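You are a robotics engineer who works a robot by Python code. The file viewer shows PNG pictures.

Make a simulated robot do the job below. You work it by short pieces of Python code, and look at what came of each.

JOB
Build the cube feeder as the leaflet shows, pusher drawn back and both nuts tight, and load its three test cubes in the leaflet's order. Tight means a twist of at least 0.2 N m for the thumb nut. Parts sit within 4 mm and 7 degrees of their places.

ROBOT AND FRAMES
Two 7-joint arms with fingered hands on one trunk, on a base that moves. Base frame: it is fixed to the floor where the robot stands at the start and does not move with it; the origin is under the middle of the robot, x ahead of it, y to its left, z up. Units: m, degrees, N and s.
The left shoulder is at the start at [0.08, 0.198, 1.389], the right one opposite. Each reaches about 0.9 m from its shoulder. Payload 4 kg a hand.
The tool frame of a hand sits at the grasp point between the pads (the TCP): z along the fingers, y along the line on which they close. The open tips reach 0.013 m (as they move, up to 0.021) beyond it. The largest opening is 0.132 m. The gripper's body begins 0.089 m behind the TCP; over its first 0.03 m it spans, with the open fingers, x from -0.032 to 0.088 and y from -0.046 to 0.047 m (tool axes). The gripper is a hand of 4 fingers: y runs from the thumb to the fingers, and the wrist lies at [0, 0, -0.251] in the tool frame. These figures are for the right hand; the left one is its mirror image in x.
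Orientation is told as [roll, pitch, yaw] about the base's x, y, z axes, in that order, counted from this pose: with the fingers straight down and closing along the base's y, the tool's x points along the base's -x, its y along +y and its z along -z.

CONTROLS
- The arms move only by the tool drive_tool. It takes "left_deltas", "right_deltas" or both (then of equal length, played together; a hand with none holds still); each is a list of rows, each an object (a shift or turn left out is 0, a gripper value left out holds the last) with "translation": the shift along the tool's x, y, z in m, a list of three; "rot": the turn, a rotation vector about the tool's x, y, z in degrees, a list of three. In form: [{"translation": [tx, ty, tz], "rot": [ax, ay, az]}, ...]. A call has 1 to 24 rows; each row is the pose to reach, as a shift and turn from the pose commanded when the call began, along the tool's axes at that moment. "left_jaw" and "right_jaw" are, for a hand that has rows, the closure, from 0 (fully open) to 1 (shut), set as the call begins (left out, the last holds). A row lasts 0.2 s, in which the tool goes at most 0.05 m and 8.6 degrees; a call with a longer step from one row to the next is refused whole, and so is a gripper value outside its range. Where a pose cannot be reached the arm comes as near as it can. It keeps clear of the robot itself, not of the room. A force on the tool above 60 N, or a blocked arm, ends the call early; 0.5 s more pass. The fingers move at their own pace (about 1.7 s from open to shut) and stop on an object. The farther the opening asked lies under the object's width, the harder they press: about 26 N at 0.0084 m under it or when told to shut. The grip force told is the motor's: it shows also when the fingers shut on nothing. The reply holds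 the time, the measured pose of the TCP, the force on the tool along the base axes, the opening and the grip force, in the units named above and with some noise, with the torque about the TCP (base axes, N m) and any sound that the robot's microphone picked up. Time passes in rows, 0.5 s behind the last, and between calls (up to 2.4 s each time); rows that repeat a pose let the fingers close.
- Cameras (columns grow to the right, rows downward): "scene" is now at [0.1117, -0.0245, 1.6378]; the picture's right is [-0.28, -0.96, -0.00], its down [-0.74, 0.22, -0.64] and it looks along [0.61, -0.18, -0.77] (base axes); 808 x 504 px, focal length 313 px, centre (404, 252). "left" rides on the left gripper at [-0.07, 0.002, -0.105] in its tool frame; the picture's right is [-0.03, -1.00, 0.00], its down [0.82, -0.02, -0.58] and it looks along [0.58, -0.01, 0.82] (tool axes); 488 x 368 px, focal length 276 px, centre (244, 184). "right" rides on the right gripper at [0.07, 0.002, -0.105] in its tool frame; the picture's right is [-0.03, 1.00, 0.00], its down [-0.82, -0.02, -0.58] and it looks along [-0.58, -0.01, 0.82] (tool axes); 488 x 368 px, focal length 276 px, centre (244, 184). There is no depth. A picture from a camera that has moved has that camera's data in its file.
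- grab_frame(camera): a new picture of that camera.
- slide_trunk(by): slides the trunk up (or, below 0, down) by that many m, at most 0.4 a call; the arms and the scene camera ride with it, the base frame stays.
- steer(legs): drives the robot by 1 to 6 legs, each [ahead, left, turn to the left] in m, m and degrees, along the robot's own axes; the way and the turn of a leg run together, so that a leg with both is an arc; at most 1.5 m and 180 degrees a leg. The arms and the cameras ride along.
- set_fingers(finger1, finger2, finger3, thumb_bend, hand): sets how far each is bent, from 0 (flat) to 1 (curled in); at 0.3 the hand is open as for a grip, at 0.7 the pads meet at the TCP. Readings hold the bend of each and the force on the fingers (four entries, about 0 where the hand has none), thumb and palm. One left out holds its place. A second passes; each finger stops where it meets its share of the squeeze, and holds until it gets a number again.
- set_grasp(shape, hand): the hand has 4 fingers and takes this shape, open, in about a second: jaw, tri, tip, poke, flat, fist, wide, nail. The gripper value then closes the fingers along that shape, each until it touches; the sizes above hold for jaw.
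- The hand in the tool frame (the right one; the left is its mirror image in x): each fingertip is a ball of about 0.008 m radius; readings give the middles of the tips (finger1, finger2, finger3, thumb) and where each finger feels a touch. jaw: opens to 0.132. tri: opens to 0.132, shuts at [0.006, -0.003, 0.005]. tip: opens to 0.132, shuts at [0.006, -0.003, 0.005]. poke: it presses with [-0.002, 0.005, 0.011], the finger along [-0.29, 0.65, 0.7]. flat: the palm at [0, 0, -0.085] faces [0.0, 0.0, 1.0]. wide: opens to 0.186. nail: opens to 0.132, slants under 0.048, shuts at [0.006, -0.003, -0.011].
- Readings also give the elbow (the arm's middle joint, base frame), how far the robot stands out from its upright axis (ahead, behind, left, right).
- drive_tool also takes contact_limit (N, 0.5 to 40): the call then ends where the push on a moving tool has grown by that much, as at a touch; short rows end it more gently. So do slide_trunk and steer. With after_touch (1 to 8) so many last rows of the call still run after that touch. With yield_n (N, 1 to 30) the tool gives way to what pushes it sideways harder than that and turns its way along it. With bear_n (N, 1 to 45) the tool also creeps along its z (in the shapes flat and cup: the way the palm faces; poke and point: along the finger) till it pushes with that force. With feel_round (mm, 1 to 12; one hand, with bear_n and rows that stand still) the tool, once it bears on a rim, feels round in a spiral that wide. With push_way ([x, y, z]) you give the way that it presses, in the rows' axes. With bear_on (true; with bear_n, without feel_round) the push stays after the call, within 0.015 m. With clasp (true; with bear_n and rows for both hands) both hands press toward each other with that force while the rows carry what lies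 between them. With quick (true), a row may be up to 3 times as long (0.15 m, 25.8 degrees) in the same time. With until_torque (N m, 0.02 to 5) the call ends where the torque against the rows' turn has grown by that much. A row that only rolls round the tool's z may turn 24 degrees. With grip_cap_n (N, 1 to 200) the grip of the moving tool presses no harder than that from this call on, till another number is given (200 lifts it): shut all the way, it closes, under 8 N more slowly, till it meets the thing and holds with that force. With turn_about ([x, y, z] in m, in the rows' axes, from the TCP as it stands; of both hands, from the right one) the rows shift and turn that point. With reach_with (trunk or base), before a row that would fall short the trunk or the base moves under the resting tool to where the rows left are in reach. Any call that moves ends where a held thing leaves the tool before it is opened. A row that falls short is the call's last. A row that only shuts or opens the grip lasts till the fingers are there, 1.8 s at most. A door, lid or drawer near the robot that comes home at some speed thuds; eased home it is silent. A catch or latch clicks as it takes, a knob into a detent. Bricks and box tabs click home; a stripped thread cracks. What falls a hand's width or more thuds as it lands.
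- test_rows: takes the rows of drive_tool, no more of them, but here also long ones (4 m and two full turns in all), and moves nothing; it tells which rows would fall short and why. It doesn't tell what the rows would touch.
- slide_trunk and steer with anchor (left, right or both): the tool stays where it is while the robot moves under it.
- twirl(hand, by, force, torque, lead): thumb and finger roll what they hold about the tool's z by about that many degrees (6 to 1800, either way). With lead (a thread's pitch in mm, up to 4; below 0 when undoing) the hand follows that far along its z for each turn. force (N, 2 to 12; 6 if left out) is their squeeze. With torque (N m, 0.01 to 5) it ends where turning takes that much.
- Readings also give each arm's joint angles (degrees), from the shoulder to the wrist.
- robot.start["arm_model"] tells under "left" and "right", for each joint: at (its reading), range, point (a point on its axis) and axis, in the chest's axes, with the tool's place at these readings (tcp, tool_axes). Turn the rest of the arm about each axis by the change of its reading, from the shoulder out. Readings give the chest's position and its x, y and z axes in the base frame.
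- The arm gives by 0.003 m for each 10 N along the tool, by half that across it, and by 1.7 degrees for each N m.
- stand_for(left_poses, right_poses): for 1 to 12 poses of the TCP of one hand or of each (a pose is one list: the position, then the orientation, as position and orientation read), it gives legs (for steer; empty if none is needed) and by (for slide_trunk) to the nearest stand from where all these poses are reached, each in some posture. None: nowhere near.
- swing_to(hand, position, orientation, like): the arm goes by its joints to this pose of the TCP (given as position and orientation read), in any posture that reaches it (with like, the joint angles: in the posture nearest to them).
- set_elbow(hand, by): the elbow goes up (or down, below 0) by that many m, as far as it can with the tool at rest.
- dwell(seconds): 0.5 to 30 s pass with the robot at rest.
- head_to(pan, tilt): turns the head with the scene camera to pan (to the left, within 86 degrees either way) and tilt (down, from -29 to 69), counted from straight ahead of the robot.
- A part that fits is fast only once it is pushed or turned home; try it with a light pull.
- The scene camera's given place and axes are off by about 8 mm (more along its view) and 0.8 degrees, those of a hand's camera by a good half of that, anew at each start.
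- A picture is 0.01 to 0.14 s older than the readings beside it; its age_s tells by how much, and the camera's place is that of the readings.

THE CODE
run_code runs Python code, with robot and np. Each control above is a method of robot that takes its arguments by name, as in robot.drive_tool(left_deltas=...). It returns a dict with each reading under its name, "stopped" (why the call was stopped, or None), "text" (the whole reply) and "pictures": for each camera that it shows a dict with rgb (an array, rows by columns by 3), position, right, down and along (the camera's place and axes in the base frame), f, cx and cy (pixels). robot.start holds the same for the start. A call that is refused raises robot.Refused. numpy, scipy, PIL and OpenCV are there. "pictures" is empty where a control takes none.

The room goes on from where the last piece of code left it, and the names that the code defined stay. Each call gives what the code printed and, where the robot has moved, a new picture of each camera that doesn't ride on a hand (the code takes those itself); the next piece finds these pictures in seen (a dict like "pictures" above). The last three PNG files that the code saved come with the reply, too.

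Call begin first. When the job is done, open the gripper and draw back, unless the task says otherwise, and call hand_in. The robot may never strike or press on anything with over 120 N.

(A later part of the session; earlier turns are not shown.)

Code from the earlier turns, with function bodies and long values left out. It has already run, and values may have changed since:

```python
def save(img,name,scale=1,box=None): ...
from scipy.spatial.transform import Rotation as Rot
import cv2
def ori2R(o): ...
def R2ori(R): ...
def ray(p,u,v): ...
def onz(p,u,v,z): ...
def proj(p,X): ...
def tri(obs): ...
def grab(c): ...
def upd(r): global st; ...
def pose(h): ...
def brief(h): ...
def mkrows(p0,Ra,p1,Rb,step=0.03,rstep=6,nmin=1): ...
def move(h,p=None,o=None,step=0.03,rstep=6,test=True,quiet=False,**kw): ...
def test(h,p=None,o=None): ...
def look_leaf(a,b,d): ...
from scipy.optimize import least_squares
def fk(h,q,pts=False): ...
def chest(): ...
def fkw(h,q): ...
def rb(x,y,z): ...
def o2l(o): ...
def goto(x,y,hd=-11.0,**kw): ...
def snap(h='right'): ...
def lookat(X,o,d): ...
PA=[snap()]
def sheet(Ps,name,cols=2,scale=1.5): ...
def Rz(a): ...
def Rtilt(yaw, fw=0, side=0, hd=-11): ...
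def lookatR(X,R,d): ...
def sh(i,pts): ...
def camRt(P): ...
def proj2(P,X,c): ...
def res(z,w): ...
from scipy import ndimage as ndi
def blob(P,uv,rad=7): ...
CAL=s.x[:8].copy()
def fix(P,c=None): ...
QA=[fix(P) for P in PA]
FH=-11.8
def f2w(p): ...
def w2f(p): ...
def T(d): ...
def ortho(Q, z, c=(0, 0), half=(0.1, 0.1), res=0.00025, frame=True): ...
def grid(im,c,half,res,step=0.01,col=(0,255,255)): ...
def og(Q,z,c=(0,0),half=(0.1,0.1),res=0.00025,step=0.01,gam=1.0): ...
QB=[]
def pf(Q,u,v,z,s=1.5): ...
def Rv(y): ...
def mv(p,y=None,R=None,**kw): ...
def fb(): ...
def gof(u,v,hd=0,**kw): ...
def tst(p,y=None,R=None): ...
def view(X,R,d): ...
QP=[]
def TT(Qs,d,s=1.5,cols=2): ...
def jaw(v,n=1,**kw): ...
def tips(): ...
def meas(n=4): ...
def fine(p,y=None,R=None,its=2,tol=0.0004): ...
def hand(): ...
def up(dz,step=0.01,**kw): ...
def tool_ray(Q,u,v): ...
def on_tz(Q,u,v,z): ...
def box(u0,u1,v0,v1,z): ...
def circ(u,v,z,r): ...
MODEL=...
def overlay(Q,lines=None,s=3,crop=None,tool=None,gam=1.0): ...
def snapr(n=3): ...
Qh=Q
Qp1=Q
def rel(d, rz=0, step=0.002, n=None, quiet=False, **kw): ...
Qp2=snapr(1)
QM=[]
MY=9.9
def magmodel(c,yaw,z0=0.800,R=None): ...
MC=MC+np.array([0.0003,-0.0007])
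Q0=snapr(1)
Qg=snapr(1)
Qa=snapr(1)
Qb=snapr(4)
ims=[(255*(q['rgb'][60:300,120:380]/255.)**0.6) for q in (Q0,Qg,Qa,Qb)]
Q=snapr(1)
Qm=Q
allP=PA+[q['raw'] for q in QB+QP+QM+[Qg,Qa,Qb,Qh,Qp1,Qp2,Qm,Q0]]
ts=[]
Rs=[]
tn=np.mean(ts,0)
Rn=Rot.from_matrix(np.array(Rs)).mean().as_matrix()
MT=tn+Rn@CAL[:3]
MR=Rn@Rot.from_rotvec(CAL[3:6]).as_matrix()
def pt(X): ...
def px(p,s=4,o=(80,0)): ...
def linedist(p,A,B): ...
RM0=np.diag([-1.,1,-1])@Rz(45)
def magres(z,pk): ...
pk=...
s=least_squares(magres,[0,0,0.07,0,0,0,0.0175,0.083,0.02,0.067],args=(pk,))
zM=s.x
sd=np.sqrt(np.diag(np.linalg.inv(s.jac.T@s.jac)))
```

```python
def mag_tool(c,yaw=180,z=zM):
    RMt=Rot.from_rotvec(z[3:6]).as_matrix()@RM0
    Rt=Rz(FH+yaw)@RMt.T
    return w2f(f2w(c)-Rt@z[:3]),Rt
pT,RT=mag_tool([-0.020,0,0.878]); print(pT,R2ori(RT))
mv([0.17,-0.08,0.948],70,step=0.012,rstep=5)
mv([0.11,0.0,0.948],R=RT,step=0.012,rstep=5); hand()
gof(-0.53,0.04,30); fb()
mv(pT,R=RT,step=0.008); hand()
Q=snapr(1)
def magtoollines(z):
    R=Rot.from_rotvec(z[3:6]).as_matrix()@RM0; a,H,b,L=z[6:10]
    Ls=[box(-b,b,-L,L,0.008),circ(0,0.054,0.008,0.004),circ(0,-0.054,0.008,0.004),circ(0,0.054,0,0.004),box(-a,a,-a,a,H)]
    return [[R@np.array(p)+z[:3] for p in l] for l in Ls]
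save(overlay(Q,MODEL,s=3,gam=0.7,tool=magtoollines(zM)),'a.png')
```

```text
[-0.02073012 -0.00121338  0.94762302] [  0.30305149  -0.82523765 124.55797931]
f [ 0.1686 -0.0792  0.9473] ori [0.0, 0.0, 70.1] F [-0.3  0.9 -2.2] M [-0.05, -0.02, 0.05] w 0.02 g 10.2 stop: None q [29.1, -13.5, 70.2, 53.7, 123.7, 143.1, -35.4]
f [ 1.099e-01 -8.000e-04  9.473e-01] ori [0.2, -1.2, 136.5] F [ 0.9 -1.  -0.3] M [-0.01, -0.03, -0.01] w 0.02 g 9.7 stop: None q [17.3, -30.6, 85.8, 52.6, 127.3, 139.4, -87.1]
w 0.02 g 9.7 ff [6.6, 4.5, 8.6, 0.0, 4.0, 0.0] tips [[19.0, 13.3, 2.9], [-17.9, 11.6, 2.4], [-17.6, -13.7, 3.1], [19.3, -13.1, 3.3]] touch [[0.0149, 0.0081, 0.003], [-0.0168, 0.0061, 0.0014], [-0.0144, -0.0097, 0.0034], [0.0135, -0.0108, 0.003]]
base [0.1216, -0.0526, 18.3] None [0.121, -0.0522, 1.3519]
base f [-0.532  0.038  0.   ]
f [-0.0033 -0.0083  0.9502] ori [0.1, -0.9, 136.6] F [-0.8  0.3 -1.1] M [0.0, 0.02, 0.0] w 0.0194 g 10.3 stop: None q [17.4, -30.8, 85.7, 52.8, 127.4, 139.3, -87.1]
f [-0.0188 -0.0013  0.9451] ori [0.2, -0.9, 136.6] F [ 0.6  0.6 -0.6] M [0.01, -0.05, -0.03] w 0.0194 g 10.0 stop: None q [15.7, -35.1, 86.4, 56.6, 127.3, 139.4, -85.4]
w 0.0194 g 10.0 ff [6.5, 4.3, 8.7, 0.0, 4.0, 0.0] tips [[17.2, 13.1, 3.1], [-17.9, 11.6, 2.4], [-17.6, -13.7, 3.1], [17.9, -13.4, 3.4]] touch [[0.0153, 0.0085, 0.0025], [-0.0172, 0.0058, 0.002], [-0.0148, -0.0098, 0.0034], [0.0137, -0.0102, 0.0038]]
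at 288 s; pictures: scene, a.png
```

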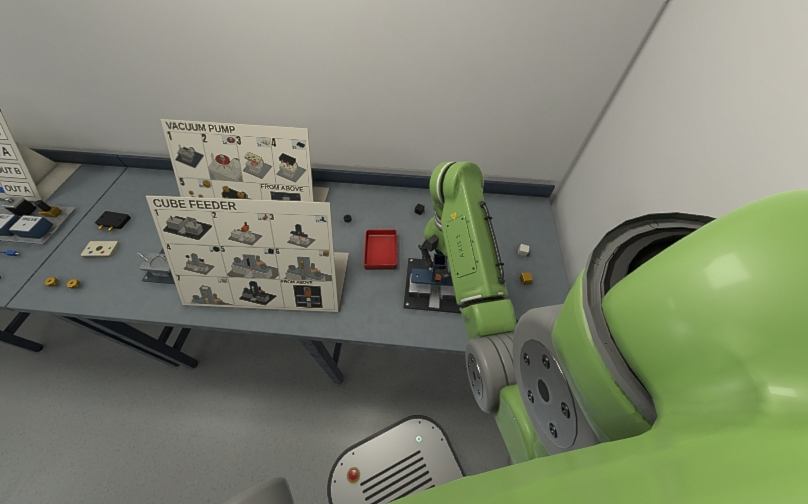

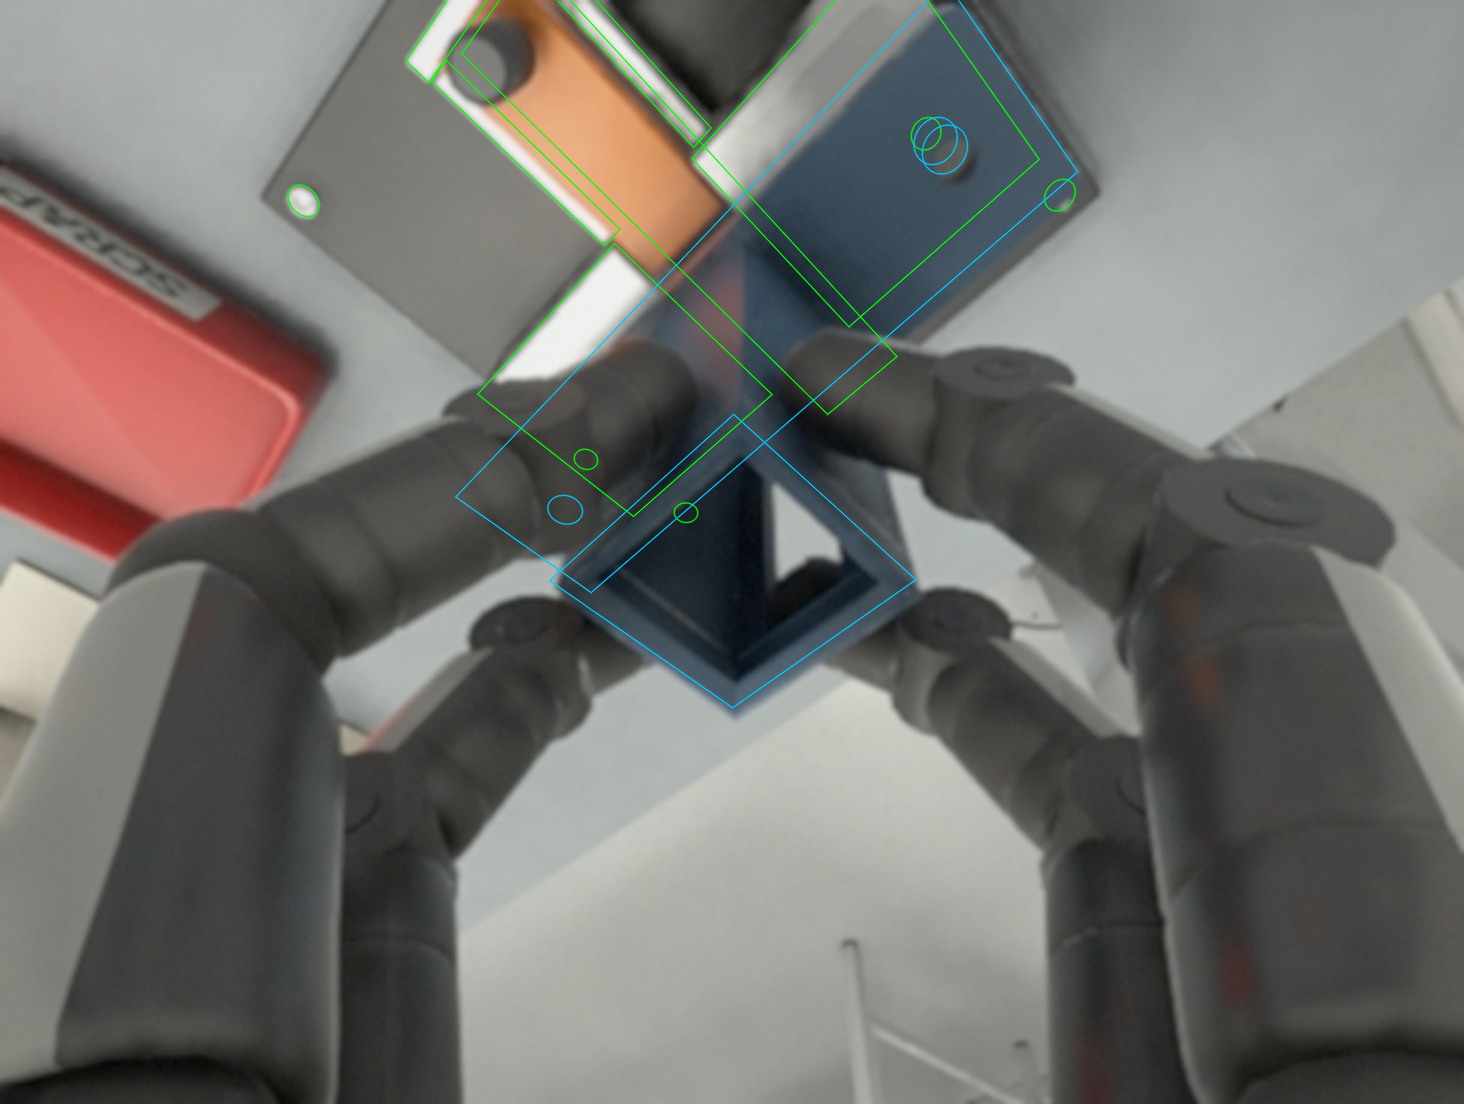

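```python
D0=dict(bu0=-0.048,bu1=0.008,bvi=0.014,bvo=0.070,bz=0.8385,pu=0.078,pv=0.080,pz=0.808,su0=0.060,su1=0.066,sv=0.0195,sz=0.828,rz=0.826)
def fedges(D,pusher=True):
    E=[] # (A,B,outward dir, polarity: +1 bright inside, -1 dark inside)
    for s_ in(-1,1):
        z=D['bz'];vi=s_*D['bvi'];vo=s_*D['bvo']
        E+=[((D['bu0'],vi,z),(D['bu0'],vo,z),(-1,0,0),1),((D['bu1'],s_*0.021,z),(D['bu1'],vo,z),(1,0,0),1),((D['bu0'],vo,z),(D['bu1'],vo,z),(0,s_,0),1)]
        E+=[((-D['pu'],s_*D['pv'],D['pz']),(D['pu'],s_*D['pv'],D['pz']),(0,s_,0),-1),((s_*D['pu'],-D['pv'],D['pz']),(s_*D['pu'],D['pv'],D['pz']),(s_,0,0),-1)]
        E+=[((0.011,s_*D['sv'],D['rz']),(0.058,s_*D['sv'],D['rz']),(0,s_,0),1)]
    E+=[((D['su1'],-D['sv'],D['sz']),(D['su1'],D['sv'],D['sz']),(1,0,0),1)]
    return E
BOX=[((-0.048,0.014,0.8),(0.008,0.07,0.8385)),((-0.048,-0.07,0.8),(0.008,-0.014,0.8385)),((0.008,-0.0195,0.8),(0.066,0.0195,0.826)),((-0.023,0.051,0.83),(-0.017,0.057,0.859)),((-0.023,-0.057,0.83),(-0.017,-0.051,0.859)),((-0.075,-0.014,0.8),(0.06,0.014,0.8125))]
BOXP=[((-0.003,-0.0125,0.81),(0.06,0.0125,0.8355)),((0.043,-0.007,0.83),(0.057,0.007,0.858))]
def hits(X,C,boxes):
    d=C-X; X=X+d/np.linalg.norm(d)*0.004
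    for lo,hi in boxes:
        with np.errstate(divide='ignore',invalid='ignore'):
            t0=(np.array(lo)-0.0006-X)/d; t1=(np.array(hi)+0.0006-X)/d
        a=np.minimum(t0,t1).max(); b=np.maximum(t0,t1).min()
        if b>max(a,0) and a<1: return True
    return False
def camf(Q): 
    Rc,t=camRt(Q); return Rz(FH).T@Rc,w2f(t)
def pj(Rc,t,X):
    x=(np.array(X)-t)@Rc; return np.array([244,184])+276*x[...,:2]/x[...,2:3]
def measure_edges(img,Rc,t,E,boxes,mask=None,rng=4,gmin=6):
    g=ndi.gaussian_filter((img.astype(float)/255).mean(2),0.5)*255; out=[]
    for k,(A,B,o,pol) in enumerate(E):
        A,B,o=map(np.array,(A,B,o))
        if pol<0 and (t-(A+B)/2)@o>-0.005: continue
        n=int(np.linalg.norm(pj(Rc,t,A)-pj(Rc,t,B))/4)
        if n<3 or n>600: continue
        for a in np.linspace(0.08,0.92,n):
            X=A+a*(B-A); p=pj(Rc,t,X)
            if ((X-t)@Rc)[2]<0.02 or not(7<p[0]<481 and 7<p[1]<361): continue
            d=pj(Rc,t,X+(B-A)*0.01)-p; d/=np.linalg.norm(d); nr=np.array([-d[1],d[0]])
            if nr@(pj(Rc,t,X+o*0.001)-p)<0: nr=-nr
            if mask is not None and any(mask[int(np.clip(p[1]+j*nr[1],0,367)),int(np.clip(p[0]+j*nr[0],0,487))] for j in(-4,0,4)): continue
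            if hits(X,t,boxes): continue
            ss=np.arange(-rng-1,rng+1.01,0.25); pr=0
            for j in(-1,0,1):
                q=p+ss[:,None]*nr+j*d-0.5; pr=pr+ndi.map_coordinates(g,[q[:,1],q[:,0]],order=1)/3
            gr=-pol*(pr[8:]-pr[:-8])/2; sc=ss[4:-4]; i=gr.argmax()
            if gr[i]<gmin or i in(0,len(gr)-1): continue
            w=np.clip(gr-0.6*gr[i],0,None)*(np.abs(sc-sc[i])<2); off=(w*sc).sum()/w.sum()
            out.append((k,a,p+off*nr,nr))
    return out
def eres(Rc,t,E,M):
    if not M: return np.zeros(0)
    X=np.array([np.array(E[k][0])+a*(np.array(E[k][1])-np.array(E[k][0])) for k,a,_,_ in M])
    return ((pj(Rc,t,X)-np.array([m[2] for m in M]))*np.array([m[3] for m in M])).sum(1)
def polymask(polys,s=3):
    m=np.zeros((368,488),np.uint8)
    for p in polys: cv2.fillPoly(m,[np.round(np.array(p)/s).astype(np.int32)],1)
    return m>0
MOPEN=polymask([[(0,380),(200,325),(290,380),(240,540),(360,560),(340,780),(400,1104),(0,1104)],[(1464,330),(1280,295),(1205,370),(1250,520),(1140,540),(1170,750),(1120,1104),(1464,1104)]])
def rob(r,c=0.5): return np.sign(r)*c*np.sqrt(np.log1p((r/c)**2))
Qs=QA+[Qp2]; keys=list(D0); cams=[camf(q) for q in Qs]
z=np.r_[[D0[k] for k in keys],np.zeros(6*len(Qs))]
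def unpack(z):
    D=dict(zip(keys,z[:len(keys)])); cs=[]
    for i,(Rc,t) in enumerate(cams):
        d=z[len(keys)+6*i:len(keys)+6*i+6]; cs.append((Rot.from_rotvec(d[3:]).as_matrix()@Rc,t+d[:3]))
    return D,cs
for it in range(3):
    D,cs=unpack(z); E=fedges(D)
    Ms=[measure_edges(q['rgb'],*c,E,BOX+(BOXP if i==9 else []),MOPEN,rng=4 if it==0 else 2.5) for i,(q,c) in enumerate(zip(Qs,cs))]
    def F(z):
        D,cs=unpack(z); E=fedges(D)
        return np.concatenate([rob(eres(*c,E,M))/0.6 for c,M in zip(cs,Ms)]+[(z[len(keys):].reshape(-1,6)/[0.0007,0.0007,0.0007,0.003,0.003,0.003]).ravel(),(z[:len(keys)]-[D0[k] for k in keys])/0.003])
    s=least_squares(F,z,x_scale=0.001,max_nfev=25); z=s.x
D,cs=unpack(z); print({k:round(v*1000,2) for k,v in D.items()}); print([(len(M),round(float(np.median(np.abs(eres(*c,fedges(D),M)))),2)) for c,M in zip(cs,Ms)])
print(np.round(z[len(keys):].reshape(-1,6)*[1000,1000,1000,57.3,57.3,57.3],2))
DF=D; EF=fedges(DF)
```

```text
{'bu0': np.float64(-48.11), 'bu1': np.float64(8.11), 'bvi': np.float64(14.0), 'bvo': np.float64(70.25), 'bz': np.float64(838.46), 'pu': np.float64(80.38), 'pv': np.float64(82.29), 'pz': np.float64(805.5), 'su0': np.float64(60.0), 'su1': np.float64(66.69), 'sv': np.float64(19.47), 'sz': np.float64(826.33), 'rz': np.float64(824.33)}
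[(174, 0.14), (178, 0.2), (135, 0.09), (142, 0.1), (186, 0.13), (149, 0.08), (279, 0.16), (194, 0.13), (222, 0.1), (212, 0.12)]
[[ 0.2   0.01  0.28 -0.02  0.13  0.11]
 [ 0.89 -0.22 -0.02 -0.04  0.28  0.  ]
 [ 0.04 -0.16 -0.47  0.06 -0.    0.02]
 [ 0.32  0.26  0.02 -0.1  -0.01  0.03]
 [-0.01 -0.45  0.11 -0.36  0.19 -0.02]
 [ 0.18 -0.73  0.59 -0.05  0.04 -0.01]
 [-0.02  0.25 -0.22  0.01 -0.05  0.04]
 [-0.32  0.78  0.02  0.03 -0.29  0.04]
 [-0.36  0.04 -0.65 -0.08 -0.03 -0.01]
 [ 0.89  0.27  0.66 -0.08  0.26 -0.01]]
at 288 s; pictures: none, as the robot has not moved
```

```python
def locate(Q,mask=None,boxes=None,E=None,verbose=True,sig=0.001):
    E=EF if E is None else E; boxes=BOX+BOXP if boxes is None else boxes
    R_,t_=camf(Q); d=np.zeros(6)
    ap=lambda d:(Rot.from_rotvec(d[3:]).as_matrix()@R_,t_+d[:3])
    for it in range(3):
        M=measure_edges(Q['rgb'],*ap(d),E,boxes,mask,rng=5 if it==0 else 2.5)
        s=least_squares(lambda d:np.r_[rob(eres(*ap(d),E,M),1.5 if it==0 else 0.5)/0.6,d/[sig,sig,sig,0.003,0.003,0.003]],d,x_scale=0.001); d=s.x
    Rc,t=ap(d)
    if verbose: print('located: n',len(M),'med',round(float(np.median(np.abs(eres(Rc,t,E,M)))),2),'shift',np.round(d*[1000,1000,1000,57.3,57.3,57.3],2))
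    L=dict(Q); L['position']=f2w(t); L['right'],L['down'],L['along']=(Rz(FH)@Rc).T
    Rt=Rc@MR.T; L['R']=Rz(FH)@Rt; L['tcp']=f2w(t-Rt@MT); L['M']=M
    return L
def showM(L,im,s=3):
    for k,a,p,n in L['M']: cv2.circle(im,tuple(int(v) for v in np.round(p*s-0.5)),1,(255,0,255),-1)
    return im
LA=[locate(q,MOPEN,BOX,verbose=False) for q in QA]
ims=[]
for v in(0.054,-0.054):
    ims.append(np.hstack([grid(ortho(L,0.8585,(-0.02,v),(0.009,0.009),0.0001),(-0.02,v),(0.009,0.009),0.0001,0.002) for L in LA[1:]]))
save(np.vstack(ims),'b.png')
MMAG=polymask([[(935,0),(1090,195),(900,340),(1080,340),(1464,500),(1464,1104),(0,1104),(100,570),(440,390),(610,345)]])
L=locate(Q,MMAG); Lm=L
def maginfo(L,z=zM):
    RMt=Rot.from_rotvec(z[3:6]).as_matrix()@RM0
    Rm=Rz(FH).T@L['R']@RMt; c=w2f(L['tcp']+L['R']@z[:3])
    e=Rot.from_matrix(Rm@Rz(180).T).as_euler('xyz',degrees=True)
    print('mag centre',np.round(c*1000,2),'rot',np.round(e,2),'holes',np.round((c+Rm@[0,0.054,0])*1000,1),np.round((c+Rm@[0,-0.054,0])*1000,1)); return c,e
maginfo(L)
save(showM(L,overlay(L,MODEL,s=3,gam=0.7,tool=magtoollines(zM)))[:760],'a.png')
```

```text
located: n 112 med 0.18 shift [ 0.56 -0.01 -0.26 -0.17  0.08 -0.06]
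mag centre [-1.9150e+01 -1.4000e-01  8.7585e+02] rot [0.07 0.2  0.18] holes [-19.  -54.1 875.8] [-19.3  53.9 875.9]
at 288 s; pictures: b.png, a.png
```

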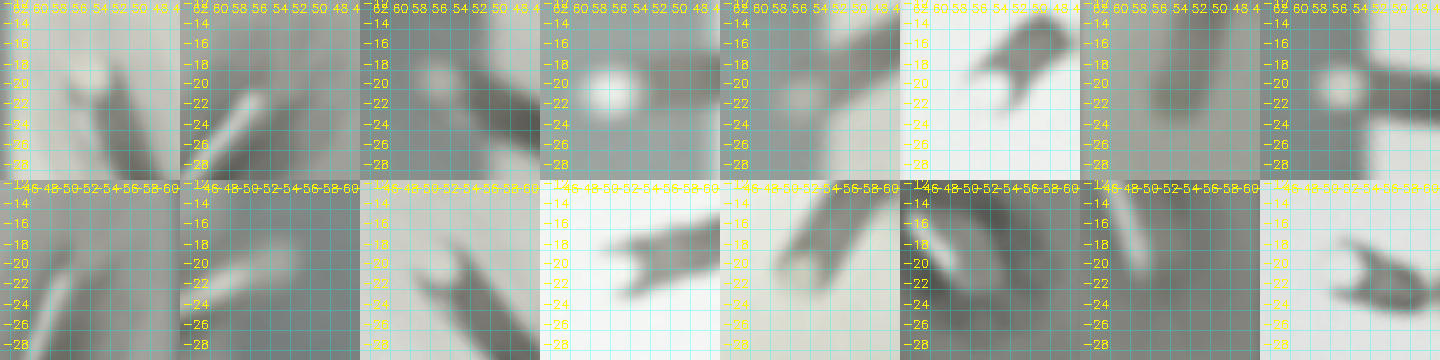

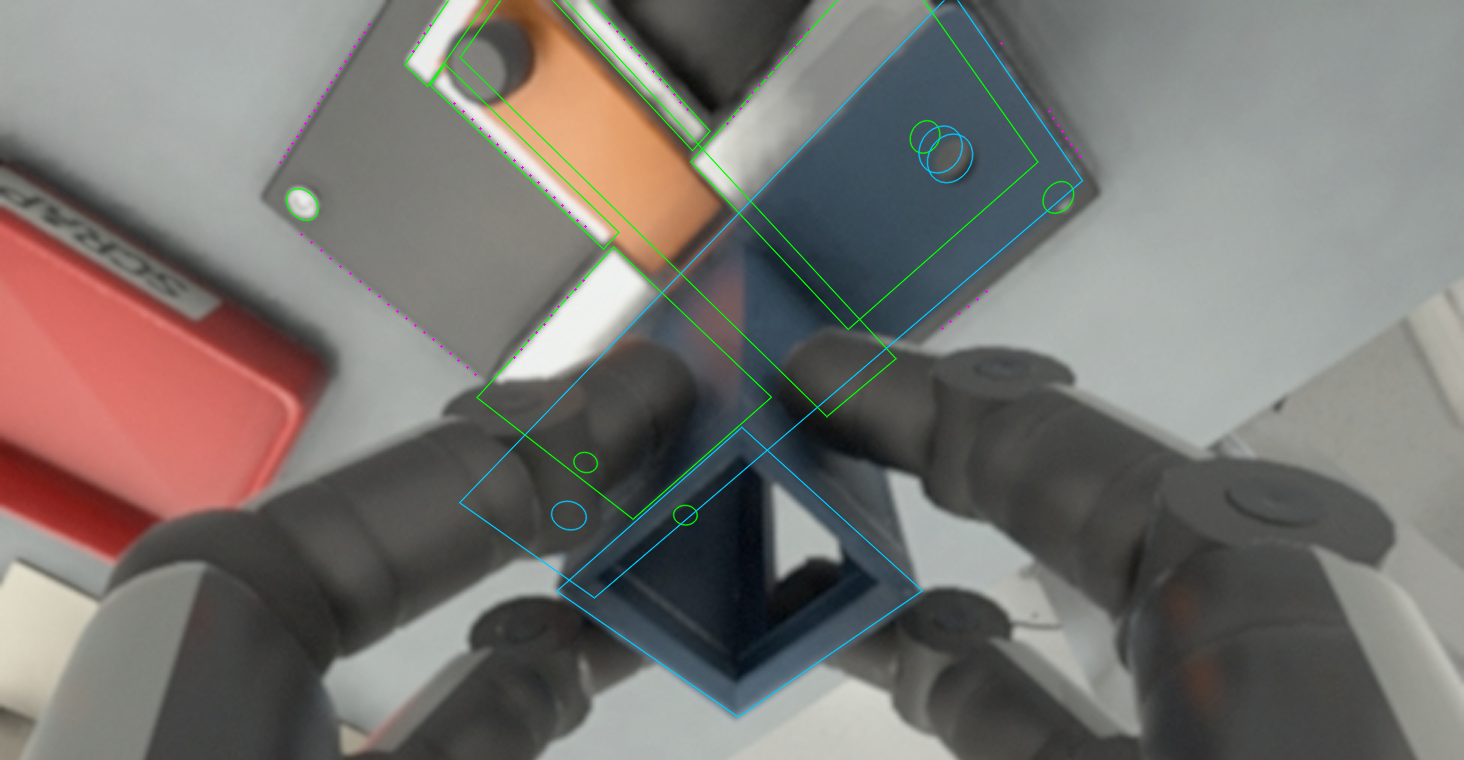

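```python
rel([-0.0007,0,-0.014],step=0.003)
Q=snapr(1); L=locate(Q,MMAG); maginfo(L)
save(overlay(L,[],s=4,gam=0.55,crop=(80,0,440,290)),'a.png')
```

```text
f [-0.0185 -0.001   0.9303] ori [0.2, -1.1, 136.7] F [ 0.4 -0.5 -1.3] M [-0.01, -0.04, 0.0] w 0.0196 g 10.6 stop: None q [15.7, -34.4, 83.5, 57.5, 129.1, 137.0, -83.7]
located: n 117 med 0.17 shift [-0.61  0.09  0.14 -0.18  0.15 -0.13]
mag centre [-1.9700e+01 -5.0000e-02  8.6179e+02] rot [0.02 0.2  0.18] holes [-19.5 -54.  861.8] [-19.9  53.9 861.8]
at 290 s; pictures: scene, a.png
```

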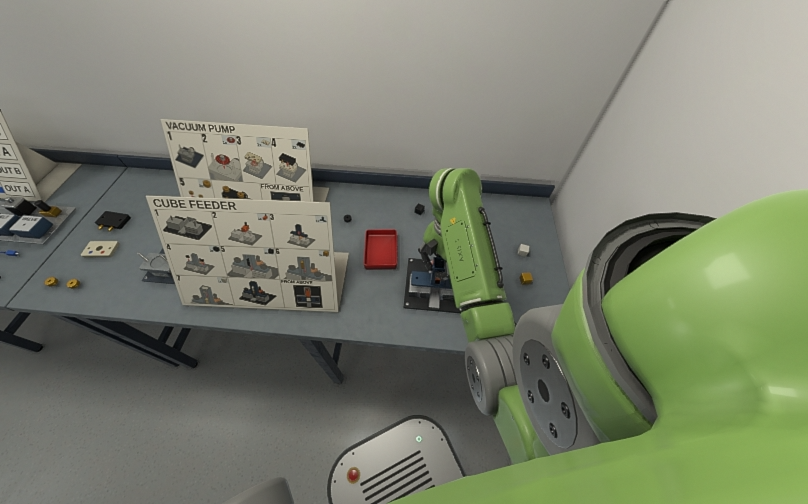

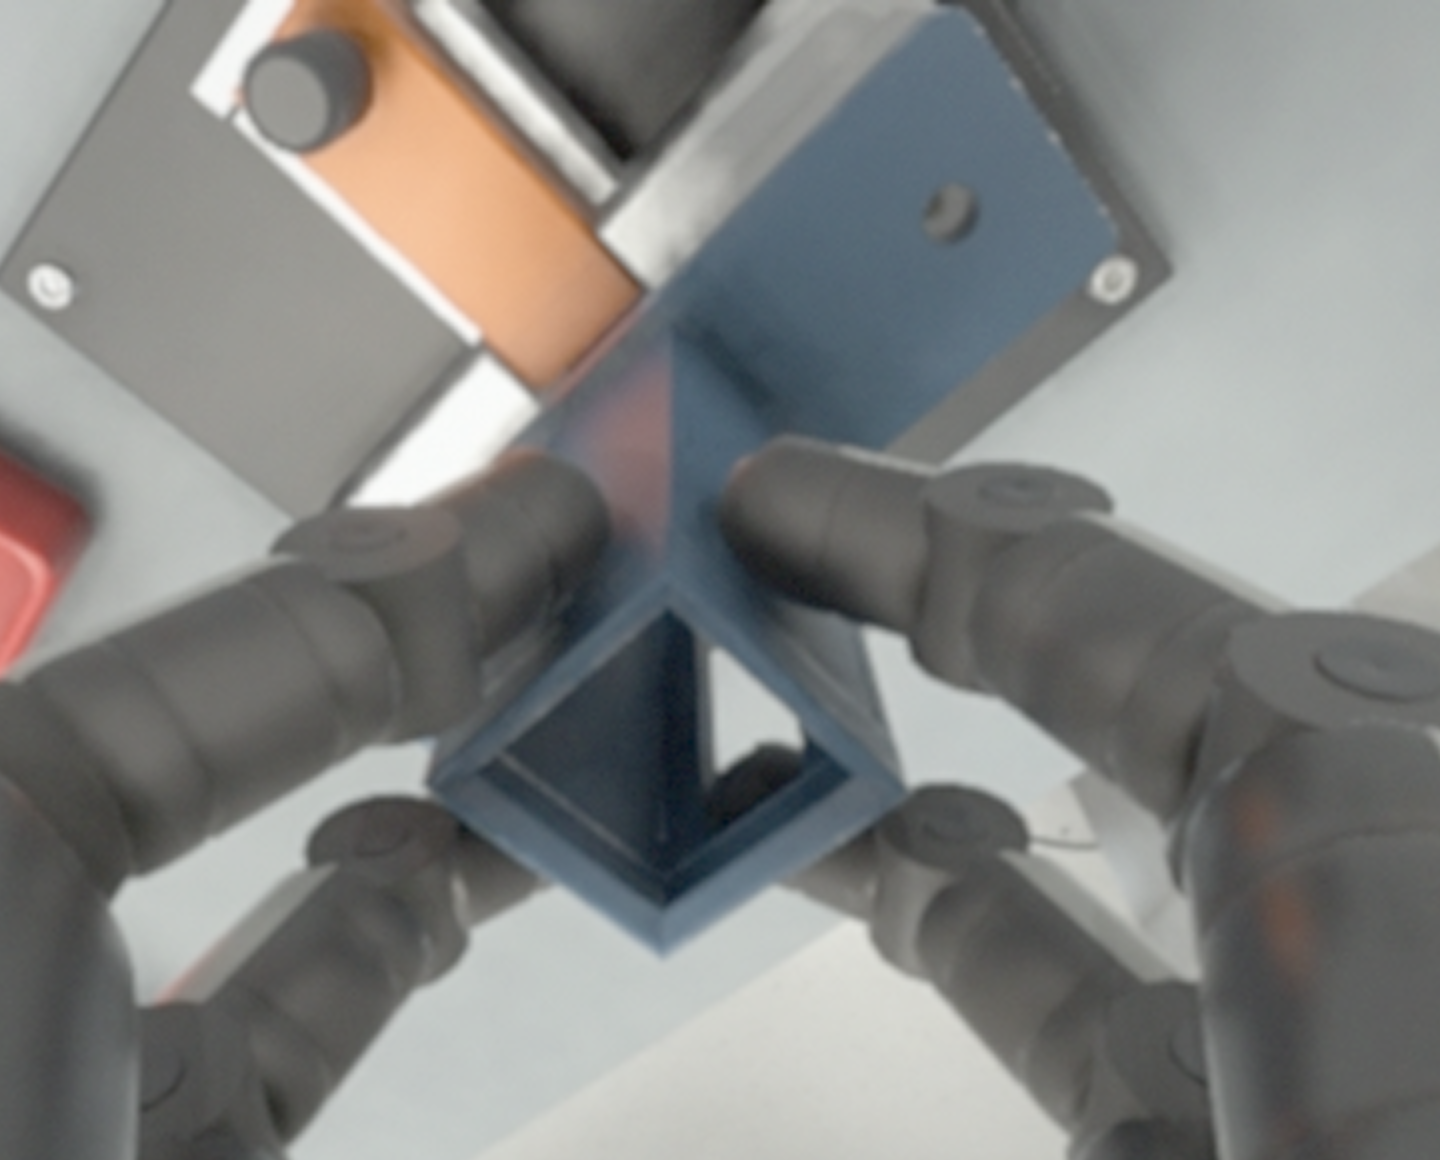

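```python
pk=dict(top=[(670,569),(908,790),(664,958),(424,793)],base=(671,324),hole=(950,213),e1=[(910,33),(785,166),(660,293),(520,440)],e2=[(1085,280),(883,450)],e3=[(985,30),(1110,218)])
s=least_squares(magres,zM,args=(pk,)); zM2=s.x
print(np.round(zM2[:3]*1000,2),np.round(np.degrees(zM2[3:6]),2),np.round(zM2[6:]*1000,2)); print(np.round(s.fun,1))
c,e=maginfo(L,zM2)
rel([-0.020-c[0],-c[1],0],rz=-e[2],n=1)
Q=snapr(1); L=locate(Q,MMAG); c,e=maginfo(L,zM2)
r=rel([0,0,-0.012],step=0.001,contact_limit=2.5); hand()
Q=snapr(2); L=locate(Q,MMAG); c,e=maginfo(L,zM2)
save(overlay(L,[],s=4,gam=0.55,crop=(80,0,440,290)),'a.png')
```

```text
[ 0.53 -1.19 69.46] [-0.06  0.4   1.36] [16.86 83.91 19.99 69.04]
[-0.3  1.2  0.8  0.3  0.3  0.2 -0.2 -1.9 -1.8 -0.4  0.2 -0.1 -0.9  0.7
 -0.3  0.6  0.5 -0.6 -1.4  1.1 -0.6  0.6 -0.   2.  -0.3]
mag centre [-2.0210e+01 -3.4000e-01  8.6195e+02] rot [0.05 0.76 0.18] holes [-20.  -54.3 861.9] [-20.4  53.7 862. ]
f [-1.900e-02  3.000e-04  9.323e-01] ori [0.3, -1.1, 136.1] F [-0.5 -0.2 -1.1] M [0.01, 0.01, 0.02] w 0.0196 g 10.0 stop: None q [15.5, -34.5, 83.5, 57.6, 129.0, 137.1, -83.2]
located: n 119 med 0.2 shift [-0.46 -0.92  0.93 -0.22  0.07 -0.04]
mag centre [-2.0280e+01 -1.8000e-01  8.6199e+02] rot [ 0.03  0.81 -0.28] holes [-20.5 -54.2 862. ] [-20.   53.8 862. ]
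f [-2.020e-02  4.000e-04  9.297e-01] ori [0.3, -1.0, 136.2] F [ 0.4  0.2 -0.3] M [-0.05, 0.0, 0.01] w 0.0203 g 10.1 stop: stopped in row 4 (right hand): the force on the tool changed by as much as was asked; the commanded pose now lies on the row's line, as far along as the tool got q [15.5, -34.4, 83.2, 57.7, 129.1, 136.9, -83.0]
w 0.0203 g 10.1 ff [6.5, 4.5, 9.7, 0.1, 5.5, 0.0] tips [[16.9, 12.3, 2.8], [-17.3, 11.1, 2.1], [-17.6, -13.7, 3.1], [17.9, -13.4, 3.4]] touch [[0.0149, 0.008, 0.0031], [-0.0175, 0.0065, 0.0031], [-0.0152, -0.0095, 0.0033], [0.0146, -0.0096, 0.0028]]
located: n 117 med 0.17 shift [ 0.36  0.04  0.96 -0.1   0.06 -0.12]
mag centre [-2.1230e+01  2.7000e-01  8.6122e+02] rot [ 0.07  0.68 -0.32] holes [-21.5 -53.7 861.2] [-20.9  54.3 861.3]
at 293 s; pictures: scene, a.png
```

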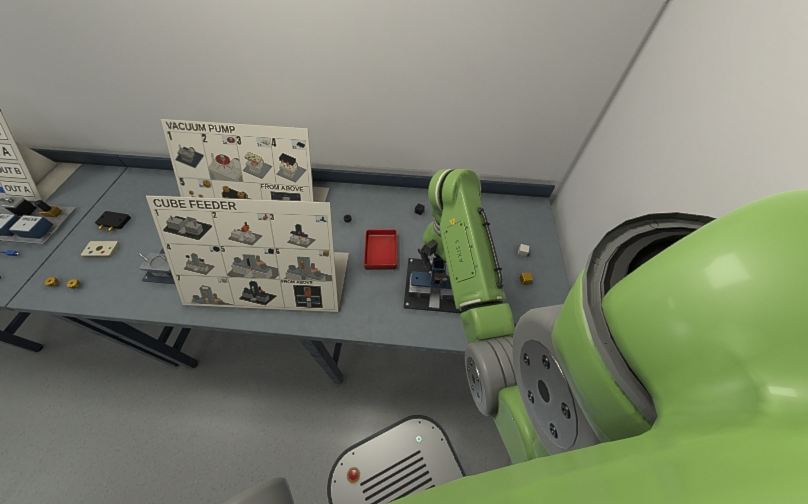

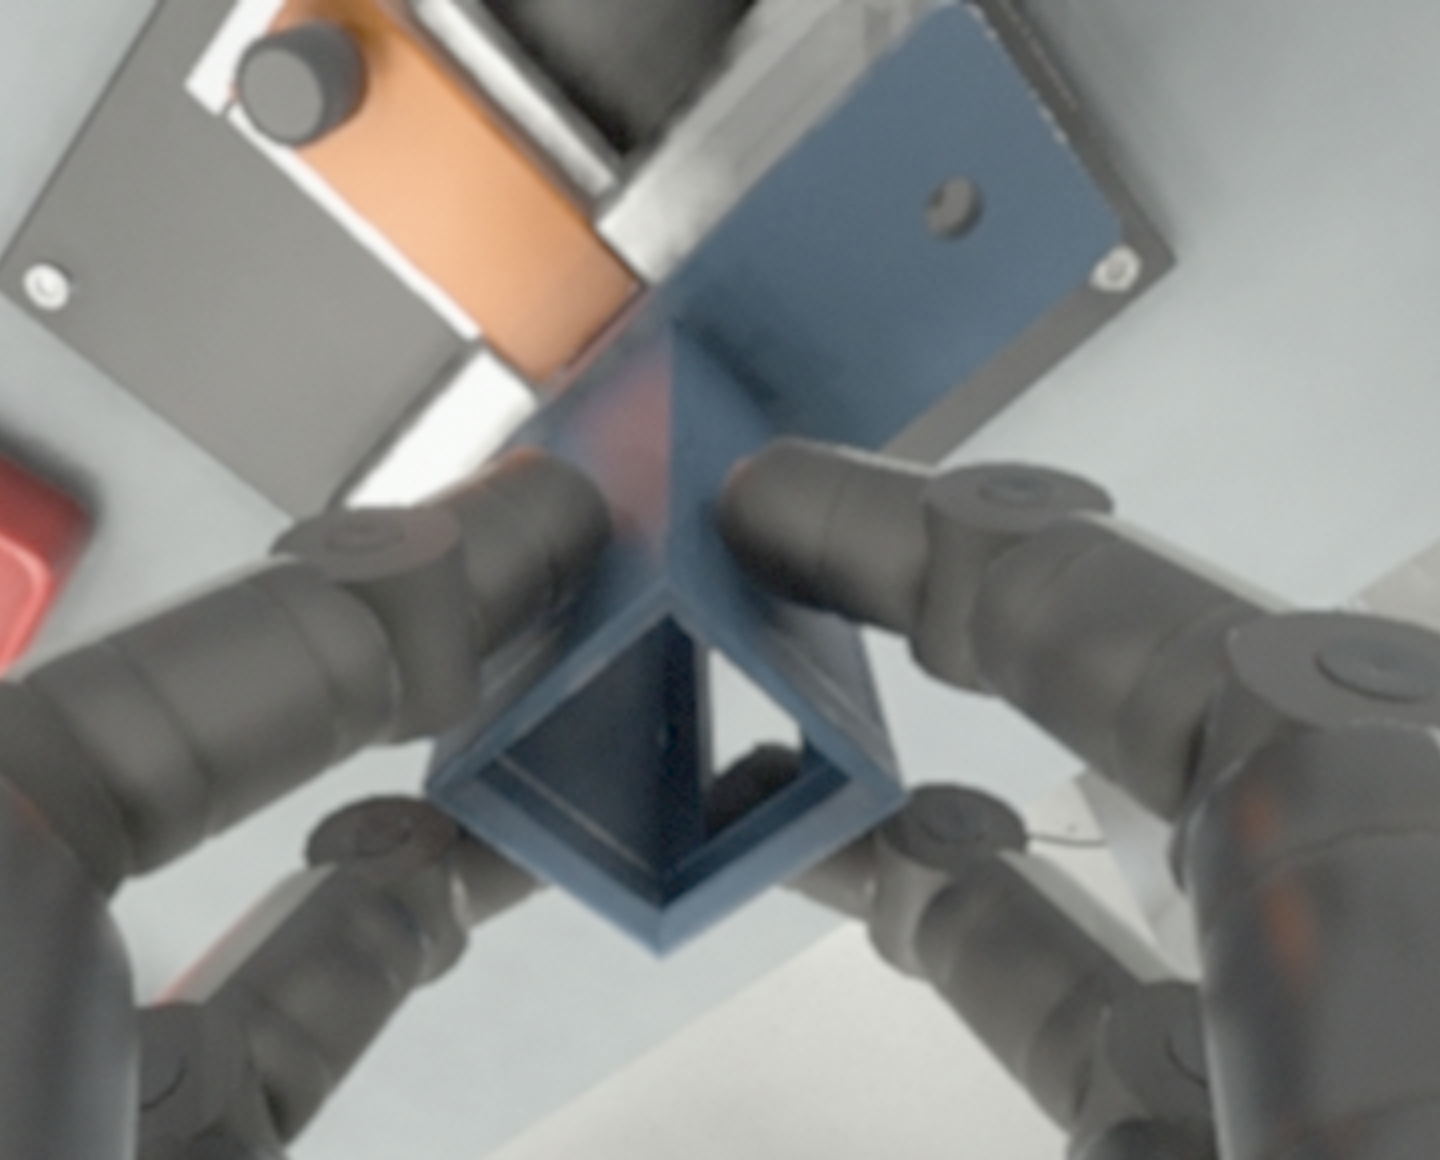

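```python
rel([0.0013,0,0.0005],n=2)
Q=snapr(2); L=locate(Q,MMAG); c,e=maginfo(L,zM2); fb()
SM=[circ(-0.02,-0.054,0.8585,0.003)]
im1=overlay(L,SM,s=14,gam=0.5,crop=(298,33,338,73)); im2=overlay(L,[],s=14,gam=0.5,crop=(298,33,338,73))
save(np.hstack([im1,im2]),'b.png')
save(overlay(L,[],s=4,gam=0.55,crop=(80,0,440,290)),'a.png')
```

```text
f [-1.770e-02 -6.000e-04  9.299e-01] ori [0.3, -1.0, 136.0] F [-0.   1.1  1.2] M [-0.02, 0.01, 0.0] w 0.02 g 10.4 stop: None q [15.6, -33.9, 83.0, 57.4, 129.1, 136.9, -83.0]
located: n 116 med 0.2 shift [-0.71  0.15 -0.04 -0.19  0.03 -0.05]
mag centre [-1.9890e+01  6.0000e-01  8.6135e+02] rot [-0.05  0.82 -0.31] holes [-20.2 -53.4 861.4] [-19.6  54.6 861.3]
f [-1.810e-02 -6.000e-04  9.301e-01] ori [0.2, -1.1, 136.2] F [0.3 0.8 1.2] M [-0.05, -0.015, 0.02] w 0.0196 g 9.8 stop: None q [15.5, -34.1, 83.1, 57.5, 129.0, 136.9, -83.0]
at 295 s; pictures: scene, b.png, a.png
```

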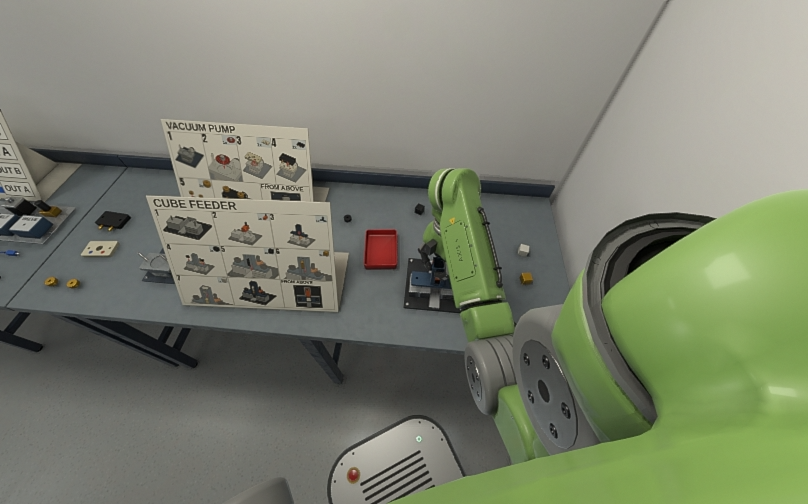

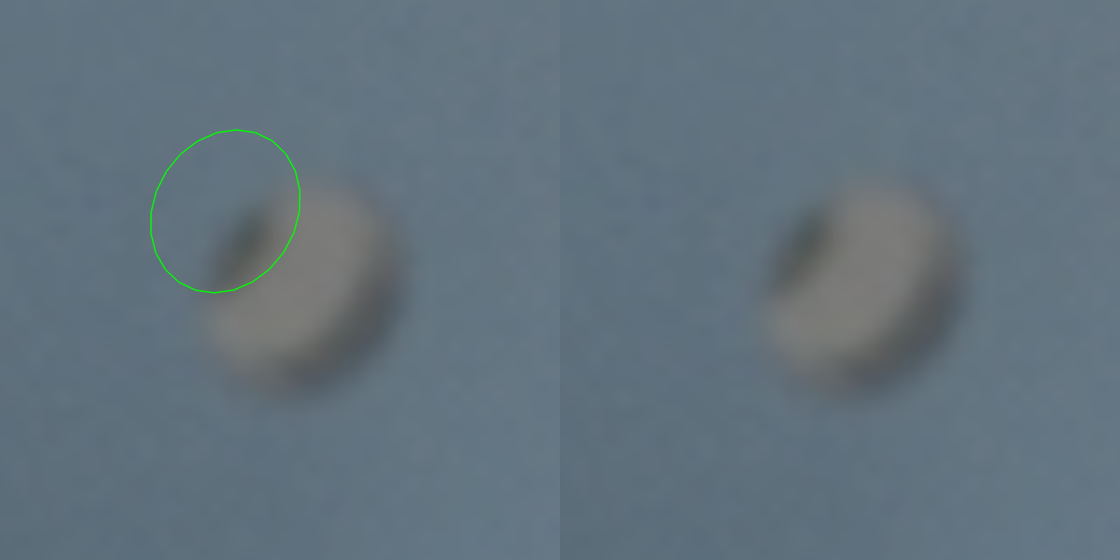

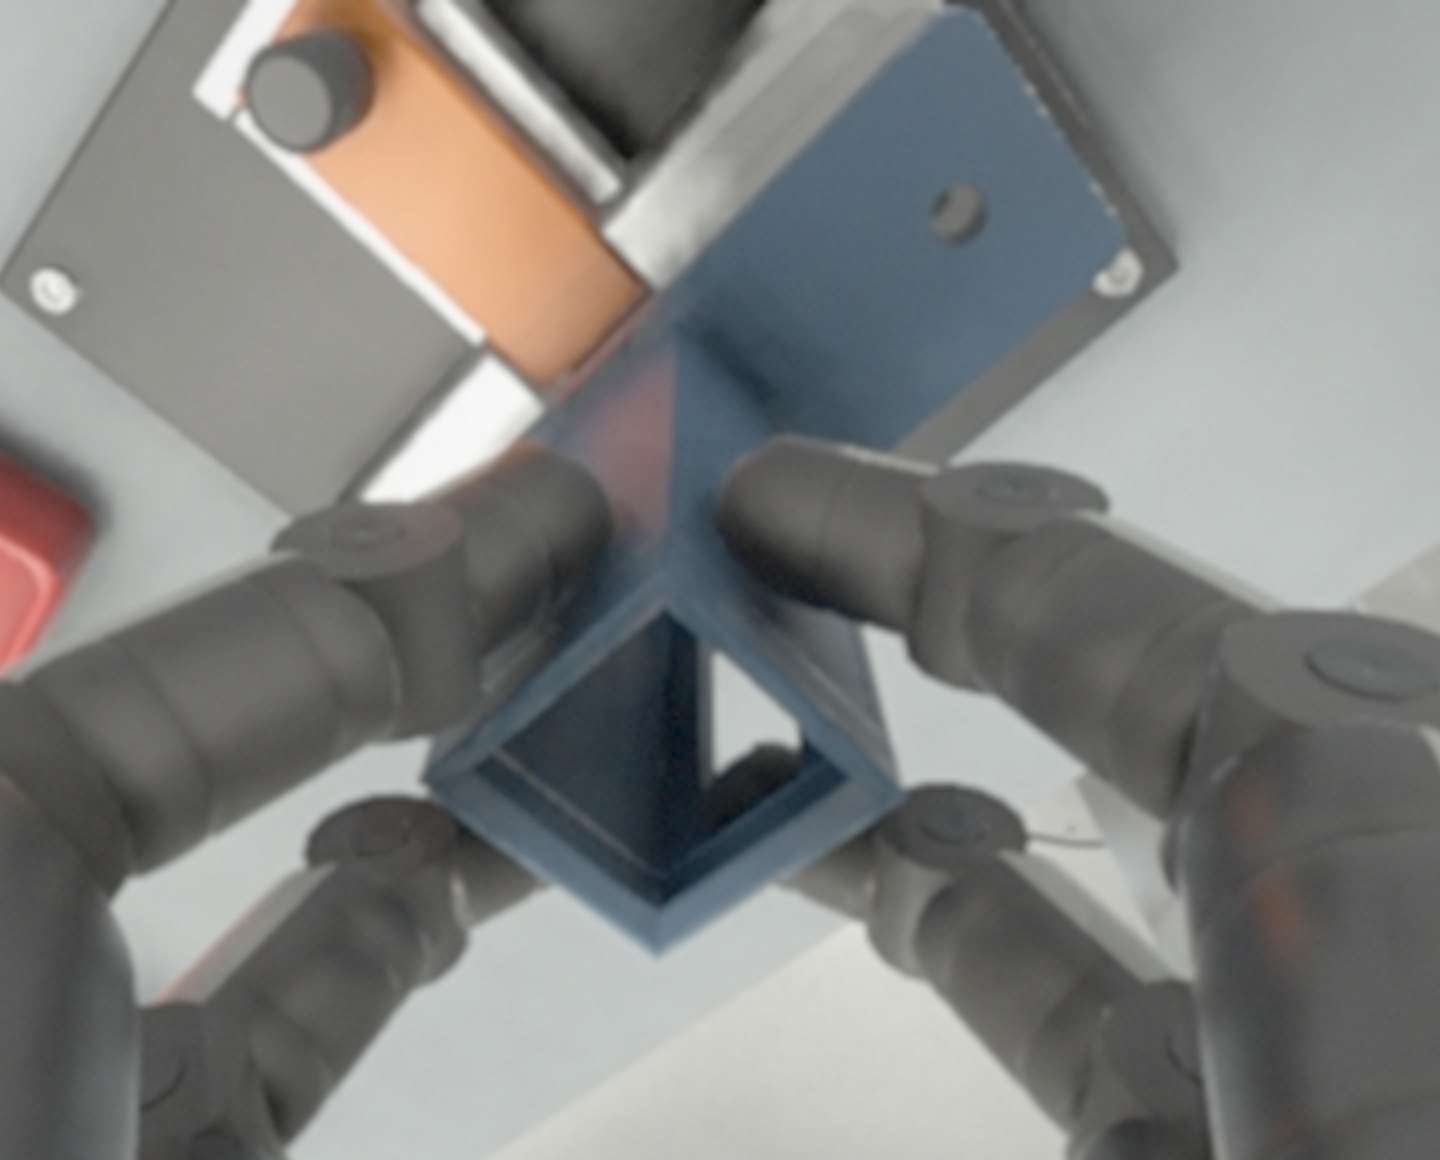

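```python
Lc=L
def magres(z,pk,z2=0.0697,sz=0.0007):
    R=Rot.from_rotvec(z[3:6]).as_matrix()@RM0; a,H,b,L=z[6:10]; t=0.006
    f=lambda p: pt(R@np.array(p)+z[:3])
    r=[]
    for p,u in zip([(-a,a,H),(a,a,H),(a,-a,H),(-a,-a,H)],pk['top']): r+=list((f(p)-px(u))/0.5)
    r+=list((f((-a,a,t))-px(pk['base']))/1.0)
    r+=list((f((0,0.054,t))-px(pk['hole']))/0.3)
    for u in pk['e1']: r.append(linedist(px(u),f((-b,-L,t)),f((-b,L,t)))/0.4)
    for u in pk['e2']: r.append(linedist(px(u),f((b,-L,t)),f((b,L,t)))/0.4)
    for u in pk['e3']: r.append(linedist(px(u),f((-b,L,t)),f((b,L,t)))/0.4)
    r+=[(a-0.0175)/0.001,(H-0.083)/0.003,(b-0.02)/0.0007,(L-0.069)/0.001,(z[2]-z2)/sz]
    return np.array(r)
pkc=dict(top=[(666,567),(905,790),(658,957),(419,787)],base=(676,324),hole=(958,213),e1=[(918,33),(792,166),(668,293),(530,435)],e2=[(1093,282),(893,450)],e3=[(992,30),(1118,218)])
for z2 in (0.0697,0.072):
    s=least_squares(magres,zM,args=(pkc,z2)); zc=s.x
    print(np.round(zc[:3]*1000,2),np.round(np.degrees(zc[3:6]),2),np.round(zc[6:]*1000,2),s.cost); maginfo(Lc,zc)
rel([0,0,0.004],n=3)
Q=snapr(2); L=locate(Q,MMAG); fb()
def holeview(L,name='b.png'):
    SM=[circ(-0.02,-0.054,0.8585,0.003)]
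    im1=overlay(L,SM,s=14,gam=0.5,crop=(298,33,338,73)); im2=overlay(L,[],s=14,gam=0.5,crop=(298,33,338,73))
    save(np.hstack([im1,im2]),name)
holeview(L)
save(overlay(L,[],s=4,gam=0.55,crop=(80,0,440,290)),'a.png')
```

```text
[ 0.13  0.32 69.31] [-1.41 -0.17  1.38] [16.78 84.02 20.17 69.17] 6.811906029255728
mag centre [-2.1220e+01 -2.1000e-01  8.6151e+02] rot [-0.62  2.17 -0.33] holes [-21.5 -54.2 862.1] [-20.9  53.8 860.9]
[-0.24  0.79 71.27] [-1.71 -0.2   1.34] [16.85 85.58 20.36 69.36] 9.432690785094824
mag centre [-2.1850e+01 -2.8000e-01  8.5957e+02] rot [-0.81  2.4  -0.29] holes [-22.1 -54.3 860.3] [-21.6  53.7 858.8]
f [-1.70e-02 -9.00e-04  9.34e-01] ori [0.2, -1.1, 136.1] F [ 1.2  0.2 -0.1] M [-0.03, -0.01, 0.02] w 0.0192 g 10.0 stop: None q [15.5, -34.2, 83.8, 57.3, 128.6, 137.6, -83.5]
located: n 113 med 0.16 shift [-1.23 -0.15  1.61 -0.14  0.11 -0.05]
f [-1.700e-02 -8.000e-04  9.339e-01] ori [0.2, -1.1, 136.1] F [-0.4  0.1 -1.3] M [0.0, -0.01, -0.01] w 0.0197 g 11.1 stop: None q [15.5, -34.2, 83.8, 57.2, 128.6, 137.6, -83.5]
at 297 s; pictures: scene, b.png, a.png
```

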